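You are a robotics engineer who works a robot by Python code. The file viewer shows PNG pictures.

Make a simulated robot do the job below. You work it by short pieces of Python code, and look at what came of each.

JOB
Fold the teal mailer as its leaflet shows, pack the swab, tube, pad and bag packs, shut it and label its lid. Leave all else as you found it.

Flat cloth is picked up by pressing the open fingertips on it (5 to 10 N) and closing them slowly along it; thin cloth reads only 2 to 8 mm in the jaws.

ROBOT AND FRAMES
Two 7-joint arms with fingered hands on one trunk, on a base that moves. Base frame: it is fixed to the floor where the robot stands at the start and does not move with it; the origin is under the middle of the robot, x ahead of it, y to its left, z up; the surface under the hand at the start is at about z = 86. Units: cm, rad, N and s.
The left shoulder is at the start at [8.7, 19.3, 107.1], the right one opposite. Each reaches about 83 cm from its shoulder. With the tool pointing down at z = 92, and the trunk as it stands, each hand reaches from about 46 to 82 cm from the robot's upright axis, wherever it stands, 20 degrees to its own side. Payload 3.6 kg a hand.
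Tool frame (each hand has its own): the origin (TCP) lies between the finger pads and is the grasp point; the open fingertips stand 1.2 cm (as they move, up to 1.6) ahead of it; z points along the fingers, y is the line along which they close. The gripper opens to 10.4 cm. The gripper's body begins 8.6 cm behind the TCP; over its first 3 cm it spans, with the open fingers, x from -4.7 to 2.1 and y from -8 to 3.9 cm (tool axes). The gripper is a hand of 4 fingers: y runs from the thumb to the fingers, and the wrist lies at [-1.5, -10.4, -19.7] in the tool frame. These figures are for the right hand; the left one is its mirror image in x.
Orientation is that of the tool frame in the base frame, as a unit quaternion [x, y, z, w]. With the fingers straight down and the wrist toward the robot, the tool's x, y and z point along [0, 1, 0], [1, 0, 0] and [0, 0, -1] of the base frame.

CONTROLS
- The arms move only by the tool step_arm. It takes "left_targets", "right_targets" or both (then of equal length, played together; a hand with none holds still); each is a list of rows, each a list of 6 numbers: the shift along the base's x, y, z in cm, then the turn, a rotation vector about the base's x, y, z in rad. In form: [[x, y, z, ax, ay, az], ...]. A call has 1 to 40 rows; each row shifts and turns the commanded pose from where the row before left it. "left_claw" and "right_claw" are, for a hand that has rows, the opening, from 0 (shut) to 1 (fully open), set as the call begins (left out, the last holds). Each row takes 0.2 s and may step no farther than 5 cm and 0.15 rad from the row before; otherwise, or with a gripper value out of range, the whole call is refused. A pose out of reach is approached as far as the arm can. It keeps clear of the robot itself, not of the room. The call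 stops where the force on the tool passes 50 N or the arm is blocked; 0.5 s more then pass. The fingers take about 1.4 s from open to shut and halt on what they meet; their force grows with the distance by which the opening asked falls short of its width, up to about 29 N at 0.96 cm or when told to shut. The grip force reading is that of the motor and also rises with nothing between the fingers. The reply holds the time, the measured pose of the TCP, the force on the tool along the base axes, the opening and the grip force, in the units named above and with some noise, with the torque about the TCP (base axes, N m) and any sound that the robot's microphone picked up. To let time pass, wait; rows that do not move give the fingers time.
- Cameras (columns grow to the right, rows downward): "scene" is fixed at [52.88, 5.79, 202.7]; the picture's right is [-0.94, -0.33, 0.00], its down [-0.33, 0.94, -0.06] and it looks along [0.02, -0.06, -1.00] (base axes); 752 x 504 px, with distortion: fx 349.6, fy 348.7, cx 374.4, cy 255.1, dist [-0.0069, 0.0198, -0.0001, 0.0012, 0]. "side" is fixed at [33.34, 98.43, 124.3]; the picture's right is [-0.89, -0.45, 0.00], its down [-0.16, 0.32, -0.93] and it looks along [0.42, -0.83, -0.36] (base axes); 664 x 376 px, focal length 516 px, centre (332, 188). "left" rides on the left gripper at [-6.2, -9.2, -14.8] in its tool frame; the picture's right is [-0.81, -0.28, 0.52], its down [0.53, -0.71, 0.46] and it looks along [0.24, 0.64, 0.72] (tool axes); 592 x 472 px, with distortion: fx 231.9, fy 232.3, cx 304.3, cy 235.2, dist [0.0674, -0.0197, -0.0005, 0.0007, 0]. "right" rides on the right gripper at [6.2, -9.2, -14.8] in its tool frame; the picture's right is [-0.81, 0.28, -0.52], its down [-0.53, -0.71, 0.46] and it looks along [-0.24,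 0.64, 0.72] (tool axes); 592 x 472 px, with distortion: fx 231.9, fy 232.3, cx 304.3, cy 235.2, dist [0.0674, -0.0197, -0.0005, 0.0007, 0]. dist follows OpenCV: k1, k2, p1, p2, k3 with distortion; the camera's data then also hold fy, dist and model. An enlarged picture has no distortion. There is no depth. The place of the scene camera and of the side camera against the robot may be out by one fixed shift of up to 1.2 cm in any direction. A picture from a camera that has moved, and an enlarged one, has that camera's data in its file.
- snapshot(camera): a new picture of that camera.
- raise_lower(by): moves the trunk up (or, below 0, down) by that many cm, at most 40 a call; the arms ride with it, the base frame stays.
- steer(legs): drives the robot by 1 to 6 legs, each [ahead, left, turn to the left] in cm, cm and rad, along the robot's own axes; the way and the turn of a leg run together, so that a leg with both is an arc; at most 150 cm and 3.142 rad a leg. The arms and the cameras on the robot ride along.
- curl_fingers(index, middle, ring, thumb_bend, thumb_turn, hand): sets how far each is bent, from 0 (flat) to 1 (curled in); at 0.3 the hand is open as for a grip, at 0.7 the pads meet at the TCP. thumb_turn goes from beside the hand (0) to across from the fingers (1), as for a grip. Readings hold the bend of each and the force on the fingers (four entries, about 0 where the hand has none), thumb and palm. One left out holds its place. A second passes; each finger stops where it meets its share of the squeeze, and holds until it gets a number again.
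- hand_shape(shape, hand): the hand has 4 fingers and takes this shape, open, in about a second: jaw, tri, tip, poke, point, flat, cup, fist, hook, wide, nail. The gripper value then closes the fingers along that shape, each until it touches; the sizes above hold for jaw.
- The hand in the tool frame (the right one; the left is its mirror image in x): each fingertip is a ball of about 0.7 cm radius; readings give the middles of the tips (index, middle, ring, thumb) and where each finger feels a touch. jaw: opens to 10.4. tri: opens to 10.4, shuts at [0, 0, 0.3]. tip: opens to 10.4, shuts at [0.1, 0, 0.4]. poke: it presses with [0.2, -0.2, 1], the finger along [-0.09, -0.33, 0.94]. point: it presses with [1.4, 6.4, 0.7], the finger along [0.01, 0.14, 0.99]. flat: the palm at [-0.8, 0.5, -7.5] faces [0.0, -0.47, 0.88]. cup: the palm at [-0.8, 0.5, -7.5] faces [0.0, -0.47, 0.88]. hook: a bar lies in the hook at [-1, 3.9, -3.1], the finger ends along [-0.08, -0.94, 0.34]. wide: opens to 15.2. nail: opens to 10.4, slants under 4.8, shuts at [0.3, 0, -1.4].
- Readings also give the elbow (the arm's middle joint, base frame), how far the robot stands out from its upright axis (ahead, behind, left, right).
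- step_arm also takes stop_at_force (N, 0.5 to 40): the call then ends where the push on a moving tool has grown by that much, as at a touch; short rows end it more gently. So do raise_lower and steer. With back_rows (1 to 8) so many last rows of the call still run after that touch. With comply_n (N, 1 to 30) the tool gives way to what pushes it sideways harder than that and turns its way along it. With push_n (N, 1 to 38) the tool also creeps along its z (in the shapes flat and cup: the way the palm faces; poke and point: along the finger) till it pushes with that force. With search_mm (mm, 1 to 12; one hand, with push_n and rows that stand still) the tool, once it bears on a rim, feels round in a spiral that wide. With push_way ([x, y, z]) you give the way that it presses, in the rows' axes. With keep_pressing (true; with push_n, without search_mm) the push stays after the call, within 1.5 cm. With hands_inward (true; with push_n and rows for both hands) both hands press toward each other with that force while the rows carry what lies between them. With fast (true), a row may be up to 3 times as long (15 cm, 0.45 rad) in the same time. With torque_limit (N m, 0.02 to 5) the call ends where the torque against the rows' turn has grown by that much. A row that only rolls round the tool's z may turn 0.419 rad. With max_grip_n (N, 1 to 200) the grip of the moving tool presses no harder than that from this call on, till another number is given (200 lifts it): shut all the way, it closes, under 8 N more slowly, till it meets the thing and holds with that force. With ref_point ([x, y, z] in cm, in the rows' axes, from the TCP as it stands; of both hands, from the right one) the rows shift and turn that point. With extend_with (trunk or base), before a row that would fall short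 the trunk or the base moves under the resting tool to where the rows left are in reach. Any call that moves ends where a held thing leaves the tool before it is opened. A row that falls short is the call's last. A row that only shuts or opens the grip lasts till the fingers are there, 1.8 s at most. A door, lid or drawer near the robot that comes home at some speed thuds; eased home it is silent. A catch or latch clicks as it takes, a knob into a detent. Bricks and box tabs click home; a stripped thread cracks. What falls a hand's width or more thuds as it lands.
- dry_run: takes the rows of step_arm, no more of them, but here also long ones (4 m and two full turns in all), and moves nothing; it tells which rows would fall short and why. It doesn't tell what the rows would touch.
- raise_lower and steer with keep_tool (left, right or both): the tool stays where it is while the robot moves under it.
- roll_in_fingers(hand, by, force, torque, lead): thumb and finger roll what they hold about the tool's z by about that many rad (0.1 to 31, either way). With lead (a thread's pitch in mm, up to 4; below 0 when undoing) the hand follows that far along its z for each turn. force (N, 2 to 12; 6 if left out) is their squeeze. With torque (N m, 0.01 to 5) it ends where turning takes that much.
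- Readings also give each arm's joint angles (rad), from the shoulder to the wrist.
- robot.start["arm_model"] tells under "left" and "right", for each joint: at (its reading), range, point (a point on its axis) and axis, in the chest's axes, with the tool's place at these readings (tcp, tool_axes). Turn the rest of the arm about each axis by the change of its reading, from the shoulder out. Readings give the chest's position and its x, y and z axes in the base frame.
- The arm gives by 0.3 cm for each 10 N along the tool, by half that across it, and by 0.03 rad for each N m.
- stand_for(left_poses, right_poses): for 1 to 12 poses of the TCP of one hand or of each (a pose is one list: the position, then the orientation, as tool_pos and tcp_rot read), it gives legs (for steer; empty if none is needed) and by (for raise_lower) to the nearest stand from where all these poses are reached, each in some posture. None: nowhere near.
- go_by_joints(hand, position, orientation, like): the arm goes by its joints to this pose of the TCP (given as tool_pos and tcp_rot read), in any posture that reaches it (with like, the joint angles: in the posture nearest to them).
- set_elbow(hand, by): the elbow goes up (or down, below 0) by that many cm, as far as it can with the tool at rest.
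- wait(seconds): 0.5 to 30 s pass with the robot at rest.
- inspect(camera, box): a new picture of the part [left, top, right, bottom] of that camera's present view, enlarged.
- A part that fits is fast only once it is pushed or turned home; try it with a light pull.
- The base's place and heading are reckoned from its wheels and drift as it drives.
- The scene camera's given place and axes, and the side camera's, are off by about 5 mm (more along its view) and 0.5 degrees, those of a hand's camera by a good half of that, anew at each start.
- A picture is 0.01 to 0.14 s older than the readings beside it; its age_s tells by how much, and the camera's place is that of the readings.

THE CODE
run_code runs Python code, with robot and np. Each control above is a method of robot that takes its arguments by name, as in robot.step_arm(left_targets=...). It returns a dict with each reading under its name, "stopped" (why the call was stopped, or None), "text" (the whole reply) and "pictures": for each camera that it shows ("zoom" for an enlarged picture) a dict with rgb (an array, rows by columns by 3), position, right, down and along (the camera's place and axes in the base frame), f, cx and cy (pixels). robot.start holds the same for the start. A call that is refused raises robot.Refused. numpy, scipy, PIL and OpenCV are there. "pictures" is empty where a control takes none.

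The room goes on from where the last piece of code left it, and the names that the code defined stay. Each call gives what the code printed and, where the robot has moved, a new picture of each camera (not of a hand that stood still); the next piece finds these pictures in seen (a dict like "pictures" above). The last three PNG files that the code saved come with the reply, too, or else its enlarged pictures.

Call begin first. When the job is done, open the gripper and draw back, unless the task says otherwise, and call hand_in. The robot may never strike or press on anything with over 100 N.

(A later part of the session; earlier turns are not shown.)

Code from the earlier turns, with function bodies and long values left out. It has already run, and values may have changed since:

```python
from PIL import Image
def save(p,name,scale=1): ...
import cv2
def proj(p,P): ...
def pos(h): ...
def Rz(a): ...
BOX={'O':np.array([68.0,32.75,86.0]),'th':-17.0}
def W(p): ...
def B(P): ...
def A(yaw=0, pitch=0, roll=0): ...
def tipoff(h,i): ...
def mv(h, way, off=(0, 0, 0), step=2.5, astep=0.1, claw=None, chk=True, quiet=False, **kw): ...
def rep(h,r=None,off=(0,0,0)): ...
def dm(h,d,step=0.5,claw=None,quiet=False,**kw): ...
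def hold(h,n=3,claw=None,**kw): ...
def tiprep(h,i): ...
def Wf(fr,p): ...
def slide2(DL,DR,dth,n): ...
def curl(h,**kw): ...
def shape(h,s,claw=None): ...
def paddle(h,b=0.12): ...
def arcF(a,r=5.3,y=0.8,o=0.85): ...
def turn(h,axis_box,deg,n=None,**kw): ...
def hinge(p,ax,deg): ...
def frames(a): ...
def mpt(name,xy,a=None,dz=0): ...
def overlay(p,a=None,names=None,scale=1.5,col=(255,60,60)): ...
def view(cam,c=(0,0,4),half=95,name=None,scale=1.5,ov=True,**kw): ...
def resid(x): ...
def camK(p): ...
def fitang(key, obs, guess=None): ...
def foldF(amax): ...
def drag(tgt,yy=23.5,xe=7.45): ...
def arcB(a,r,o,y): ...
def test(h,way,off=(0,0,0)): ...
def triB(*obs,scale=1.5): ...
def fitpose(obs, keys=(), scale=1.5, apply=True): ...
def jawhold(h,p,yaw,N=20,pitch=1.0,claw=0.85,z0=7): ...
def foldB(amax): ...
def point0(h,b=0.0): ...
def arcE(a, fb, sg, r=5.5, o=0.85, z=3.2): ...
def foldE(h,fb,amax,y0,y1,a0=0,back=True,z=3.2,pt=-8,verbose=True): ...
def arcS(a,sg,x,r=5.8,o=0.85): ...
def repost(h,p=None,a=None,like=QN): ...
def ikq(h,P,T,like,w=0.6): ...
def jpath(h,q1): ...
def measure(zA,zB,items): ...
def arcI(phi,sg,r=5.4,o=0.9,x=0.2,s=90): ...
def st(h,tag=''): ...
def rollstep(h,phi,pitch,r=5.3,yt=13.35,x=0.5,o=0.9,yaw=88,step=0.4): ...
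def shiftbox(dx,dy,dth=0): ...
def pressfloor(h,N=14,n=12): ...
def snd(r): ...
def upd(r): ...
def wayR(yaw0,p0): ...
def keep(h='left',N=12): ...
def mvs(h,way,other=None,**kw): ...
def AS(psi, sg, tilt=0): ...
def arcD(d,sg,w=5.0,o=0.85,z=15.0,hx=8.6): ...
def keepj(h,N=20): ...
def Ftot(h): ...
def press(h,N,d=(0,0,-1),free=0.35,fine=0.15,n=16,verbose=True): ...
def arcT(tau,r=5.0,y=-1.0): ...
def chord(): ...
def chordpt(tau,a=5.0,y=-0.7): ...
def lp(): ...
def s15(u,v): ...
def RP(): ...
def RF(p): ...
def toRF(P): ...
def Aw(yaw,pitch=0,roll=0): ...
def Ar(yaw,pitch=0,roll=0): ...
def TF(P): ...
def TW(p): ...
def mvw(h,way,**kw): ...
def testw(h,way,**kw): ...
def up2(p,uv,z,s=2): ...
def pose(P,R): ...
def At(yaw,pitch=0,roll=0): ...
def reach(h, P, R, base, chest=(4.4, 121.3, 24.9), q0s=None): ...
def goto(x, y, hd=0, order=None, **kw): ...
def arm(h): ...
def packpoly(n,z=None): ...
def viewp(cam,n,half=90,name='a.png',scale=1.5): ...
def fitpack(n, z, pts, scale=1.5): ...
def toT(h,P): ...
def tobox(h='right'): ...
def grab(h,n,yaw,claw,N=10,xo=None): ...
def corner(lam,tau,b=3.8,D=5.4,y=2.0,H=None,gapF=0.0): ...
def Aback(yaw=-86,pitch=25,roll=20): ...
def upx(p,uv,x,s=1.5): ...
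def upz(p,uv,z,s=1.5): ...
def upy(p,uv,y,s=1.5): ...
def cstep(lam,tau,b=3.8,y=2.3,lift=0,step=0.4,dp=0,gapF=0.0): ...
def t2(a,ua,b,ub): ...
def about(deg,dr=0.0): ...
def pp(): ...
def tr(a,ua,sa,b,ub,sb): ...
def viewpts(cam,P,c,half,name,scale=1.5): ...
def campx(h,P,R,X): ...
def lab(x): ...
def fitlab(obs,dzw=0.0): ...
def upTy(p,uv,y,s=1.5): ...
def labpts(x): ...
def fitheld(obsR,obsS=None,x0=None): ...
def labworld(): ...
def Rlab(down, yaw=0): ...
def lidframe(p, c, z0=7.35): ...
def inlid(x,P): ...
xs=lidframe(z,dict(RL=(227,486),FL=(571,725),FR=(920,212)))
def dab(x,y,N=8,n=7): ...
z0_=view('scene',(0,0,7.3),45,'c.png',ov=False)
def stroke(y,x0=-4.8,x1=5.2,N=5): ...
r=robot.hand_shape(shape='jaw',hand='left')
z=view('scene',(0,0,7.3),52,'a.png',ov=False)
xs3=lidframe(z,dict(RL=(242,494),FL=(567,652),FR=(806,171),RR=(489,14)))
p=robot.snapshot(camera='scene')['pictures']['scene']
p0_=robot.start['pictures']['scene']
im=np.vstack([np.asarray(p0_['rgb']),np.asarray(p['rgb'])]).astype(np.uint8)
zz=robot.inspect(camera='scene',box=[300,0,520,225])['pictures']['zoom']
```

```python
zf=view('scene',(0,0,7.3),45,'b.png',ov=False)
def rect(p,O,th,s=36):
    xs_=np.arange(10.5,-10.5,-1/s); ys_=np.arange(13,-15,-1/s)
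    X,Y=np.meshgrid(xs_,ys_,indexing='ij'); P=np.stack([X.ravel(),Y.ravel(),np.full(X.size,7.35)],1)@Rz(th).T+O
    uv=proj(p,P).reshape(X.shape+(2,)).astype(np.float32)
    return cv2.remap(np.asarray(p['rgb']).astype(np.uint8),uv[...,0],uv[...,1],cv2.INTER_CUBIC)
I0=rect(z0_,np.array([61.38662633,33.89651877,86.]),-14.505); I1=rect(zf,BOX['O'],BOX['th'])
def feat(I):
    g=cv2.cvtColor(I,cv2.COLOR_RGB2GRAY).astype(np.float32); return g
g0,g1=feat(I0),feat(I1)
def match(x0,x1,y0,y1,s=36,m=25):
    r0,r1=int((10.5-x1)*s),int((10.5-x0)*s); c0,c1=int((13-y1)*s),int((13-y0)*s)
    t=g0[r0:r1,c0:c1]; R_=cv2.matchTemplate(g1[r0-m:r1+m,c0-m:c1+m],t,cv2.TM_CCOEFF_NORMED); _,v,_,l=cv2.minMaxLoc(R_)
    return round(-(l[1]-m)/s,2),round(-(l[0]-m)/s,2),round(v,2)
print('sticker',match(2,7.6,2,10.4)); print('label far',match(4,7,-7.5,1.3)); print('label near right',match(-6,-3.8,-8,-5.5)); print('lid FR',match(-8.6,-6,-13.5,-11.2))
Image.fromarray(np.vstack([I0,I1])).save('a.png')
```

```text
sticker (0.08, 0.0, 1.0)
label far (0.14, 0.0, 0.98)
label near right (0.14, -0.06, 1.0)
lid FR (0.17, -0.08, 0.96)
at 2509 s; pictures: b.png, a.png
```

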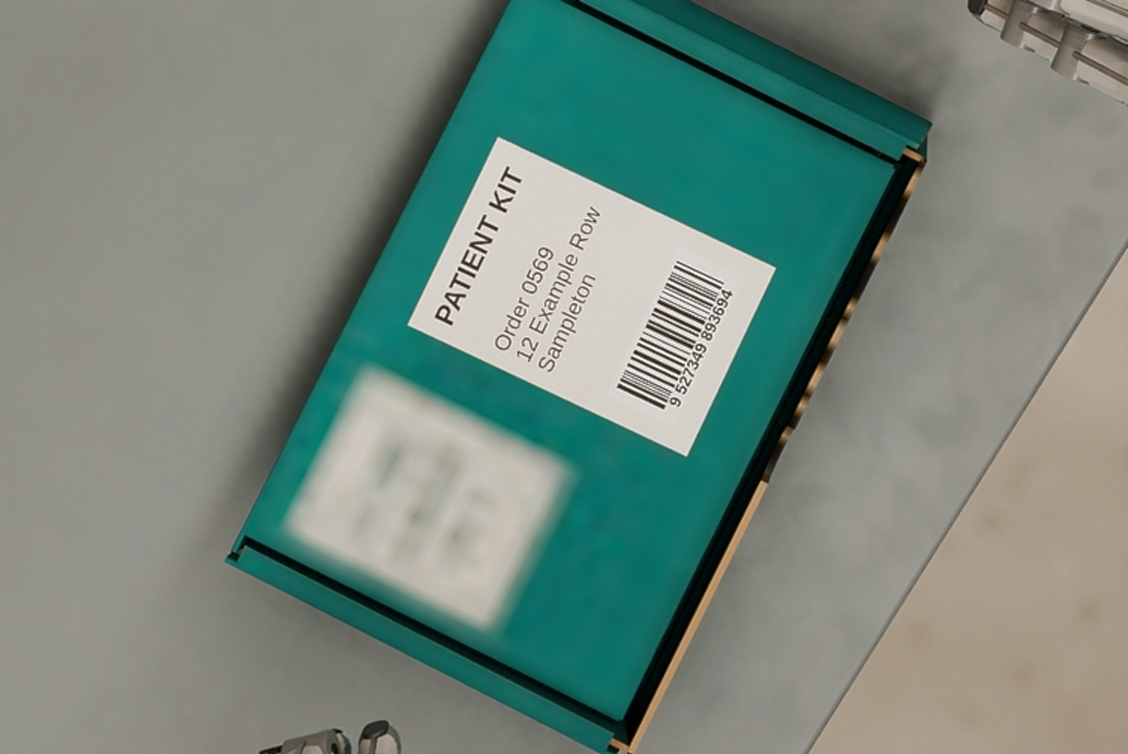

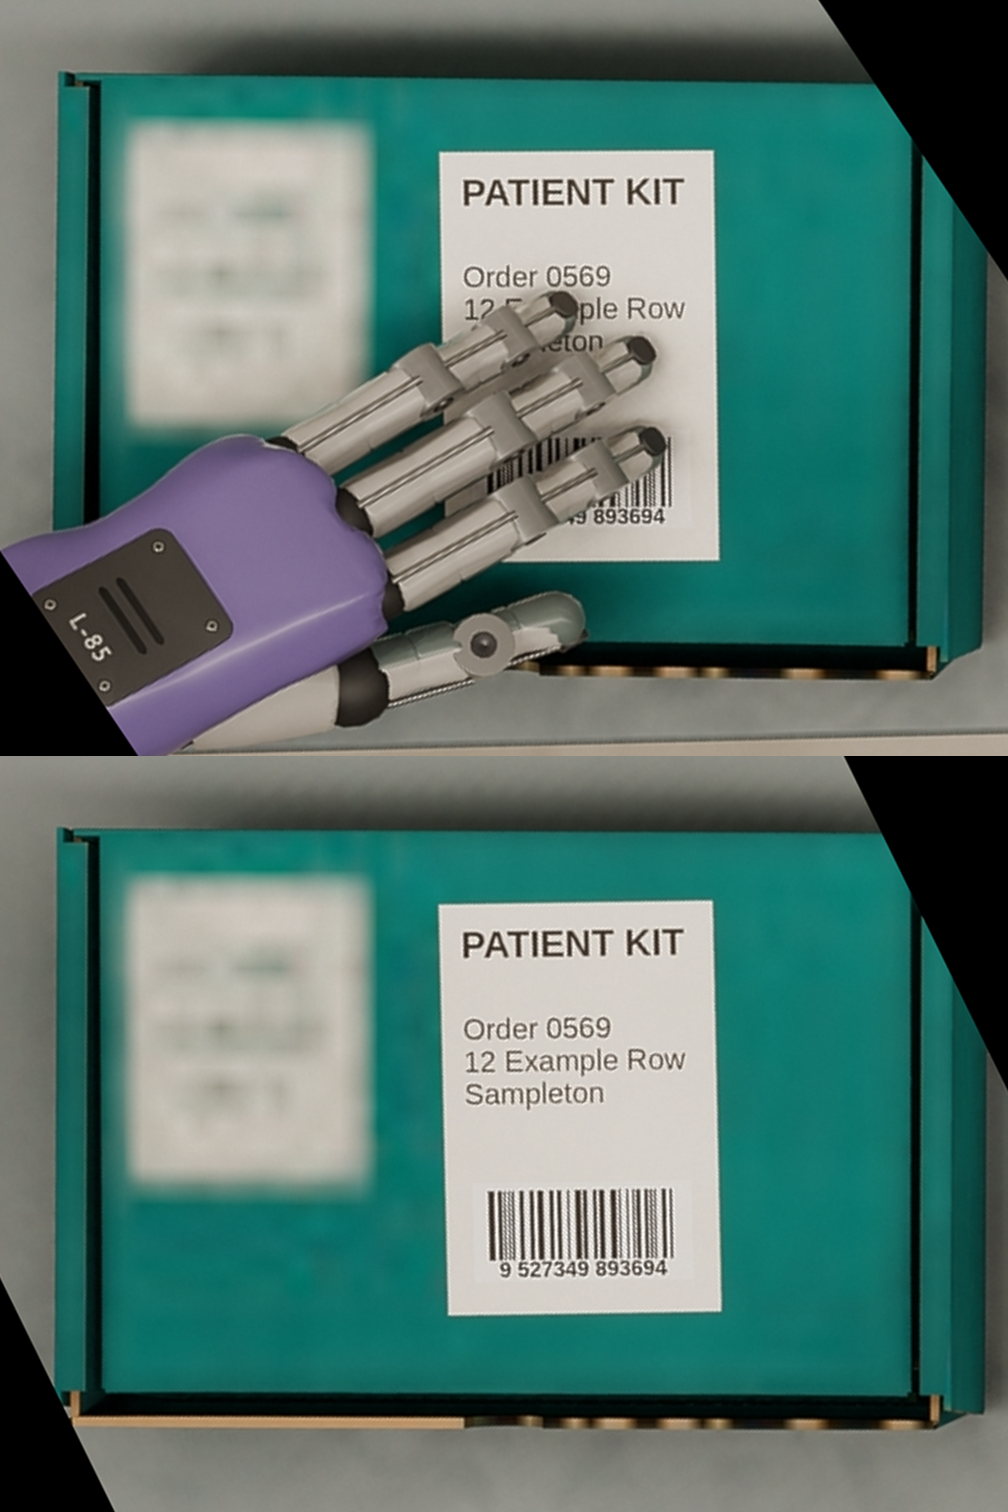

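```python
pl=B(pos('left')); pr=B(pos('right')); print(pl,pr)
try: mv('right',[(pr+[-2,-3,6],None)],step=2,claw=1.0,stop_at_force=8)
except RuntimeError as e: print(e)
try: mv('left',[(pl+[-1,1,6],None)],step=2,claw=1.0,stop_at_force=8)
except RuntimeError as e: print(e)
r=robot.wait(seconds=20); upd(r); rep('left',r); rep('right')
z=view('scene',(0,0,7.3),55,'a.png',ov=False)
zr=view('right',(0,0,4),90,'b.png',ov=False)
zl=view('left',(0,0,4),90,'c.png',ov=False)
```

```text
[-4.43274423 16.34553813 20.01      ] [-13.27290599 -20.25729154  17.87      ]
  right pt [-15.4  -23.15  23.74] F [1.3 0.4 1. ] ff [0.1, 0.0, 0.0, 0.0, 0.0, 0.0] w 10.16 
  left pt [-5.52 17.24 25.89] F [-0.3  0.4 -1.1] ff [0.0, 0.1, 0.0, 0.0, 0.1, 0.1] w 10.25 
  left pt [-5.52 17.25 25.87] F [-0.7 -1.3 -0.4] ff [0.1, 0.0, 0.0, 0.0, 0.0, 0.1] w 10.25 
  right pt [-15.39 -23.15  23.74] F [ 0.2 -1.   0.1] ff [0.0, 0.1, 0.0, 0.0, 0.0, 0.0] w 10.16
at 2536 s; pictures: scene, right, left, side, a.png, b.png, c.png
```

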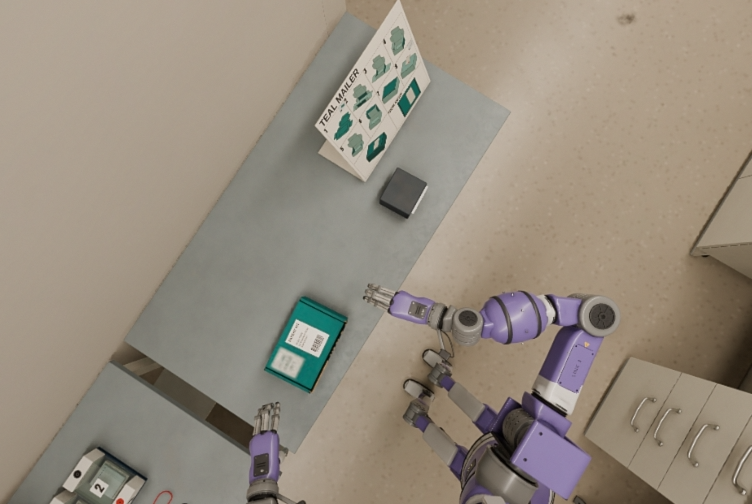

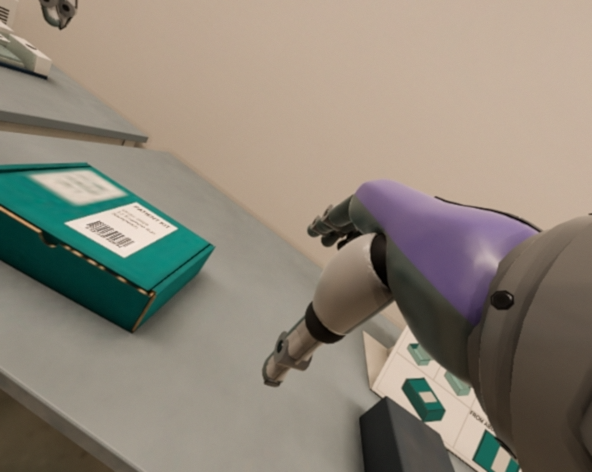

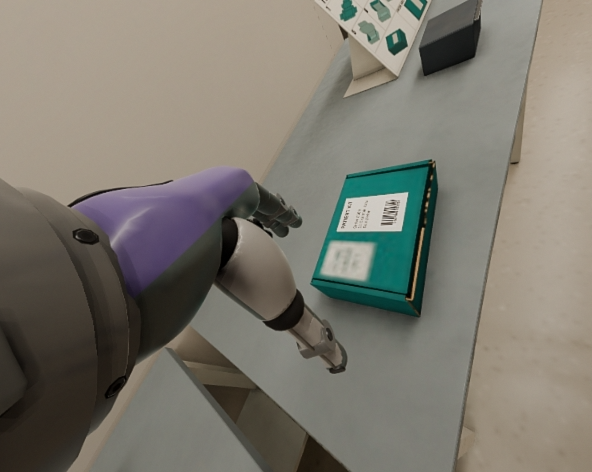

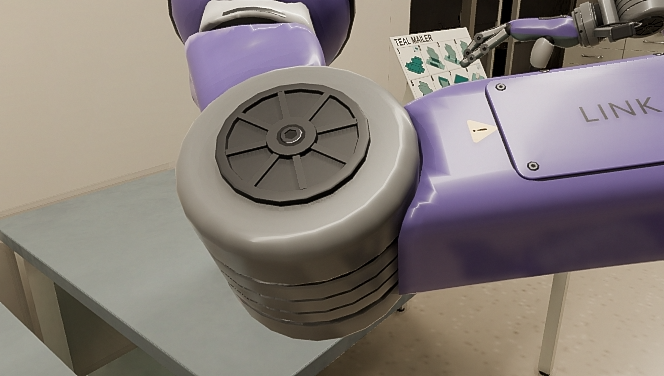

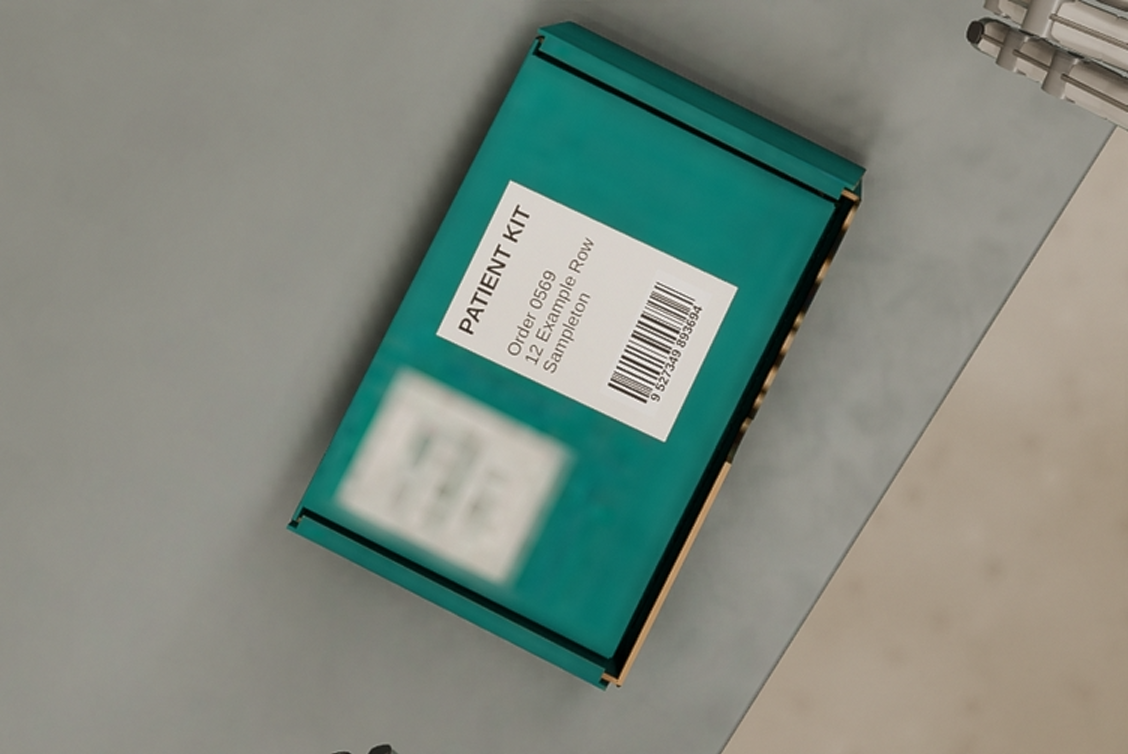

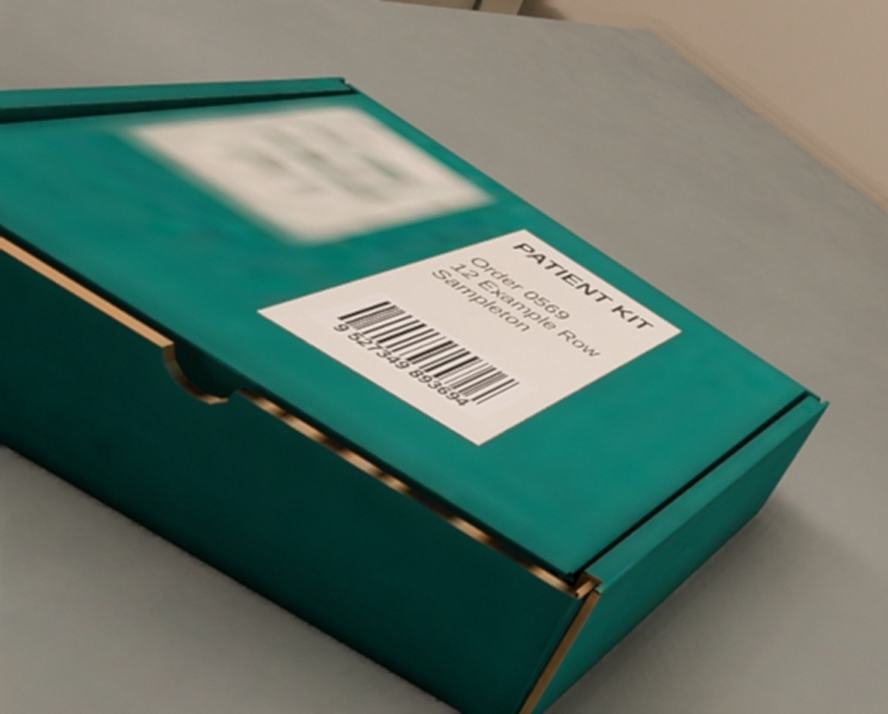

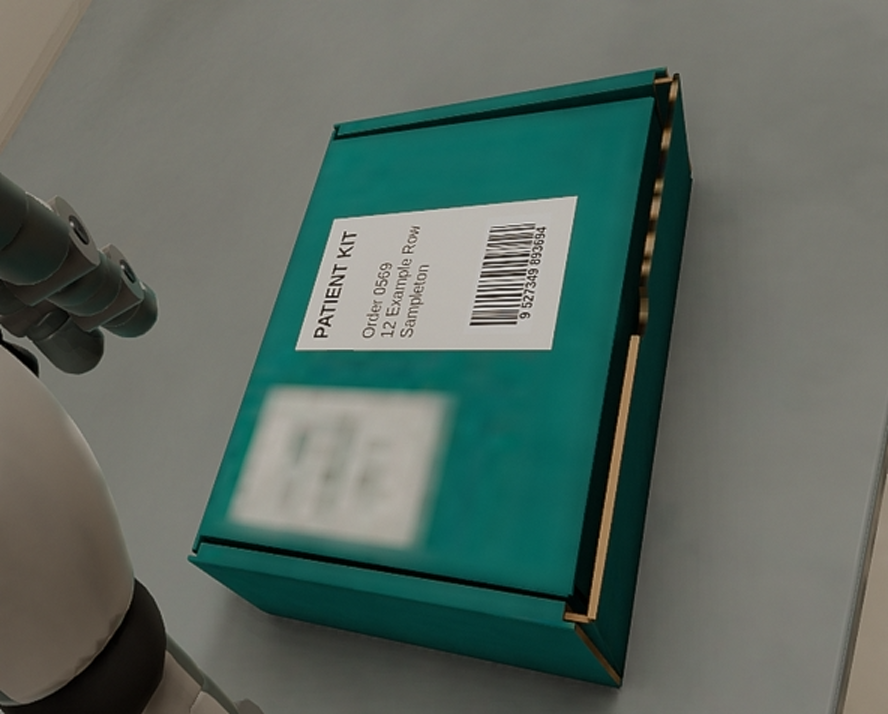

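Request:
hand_in()

```text
Handed in.
```

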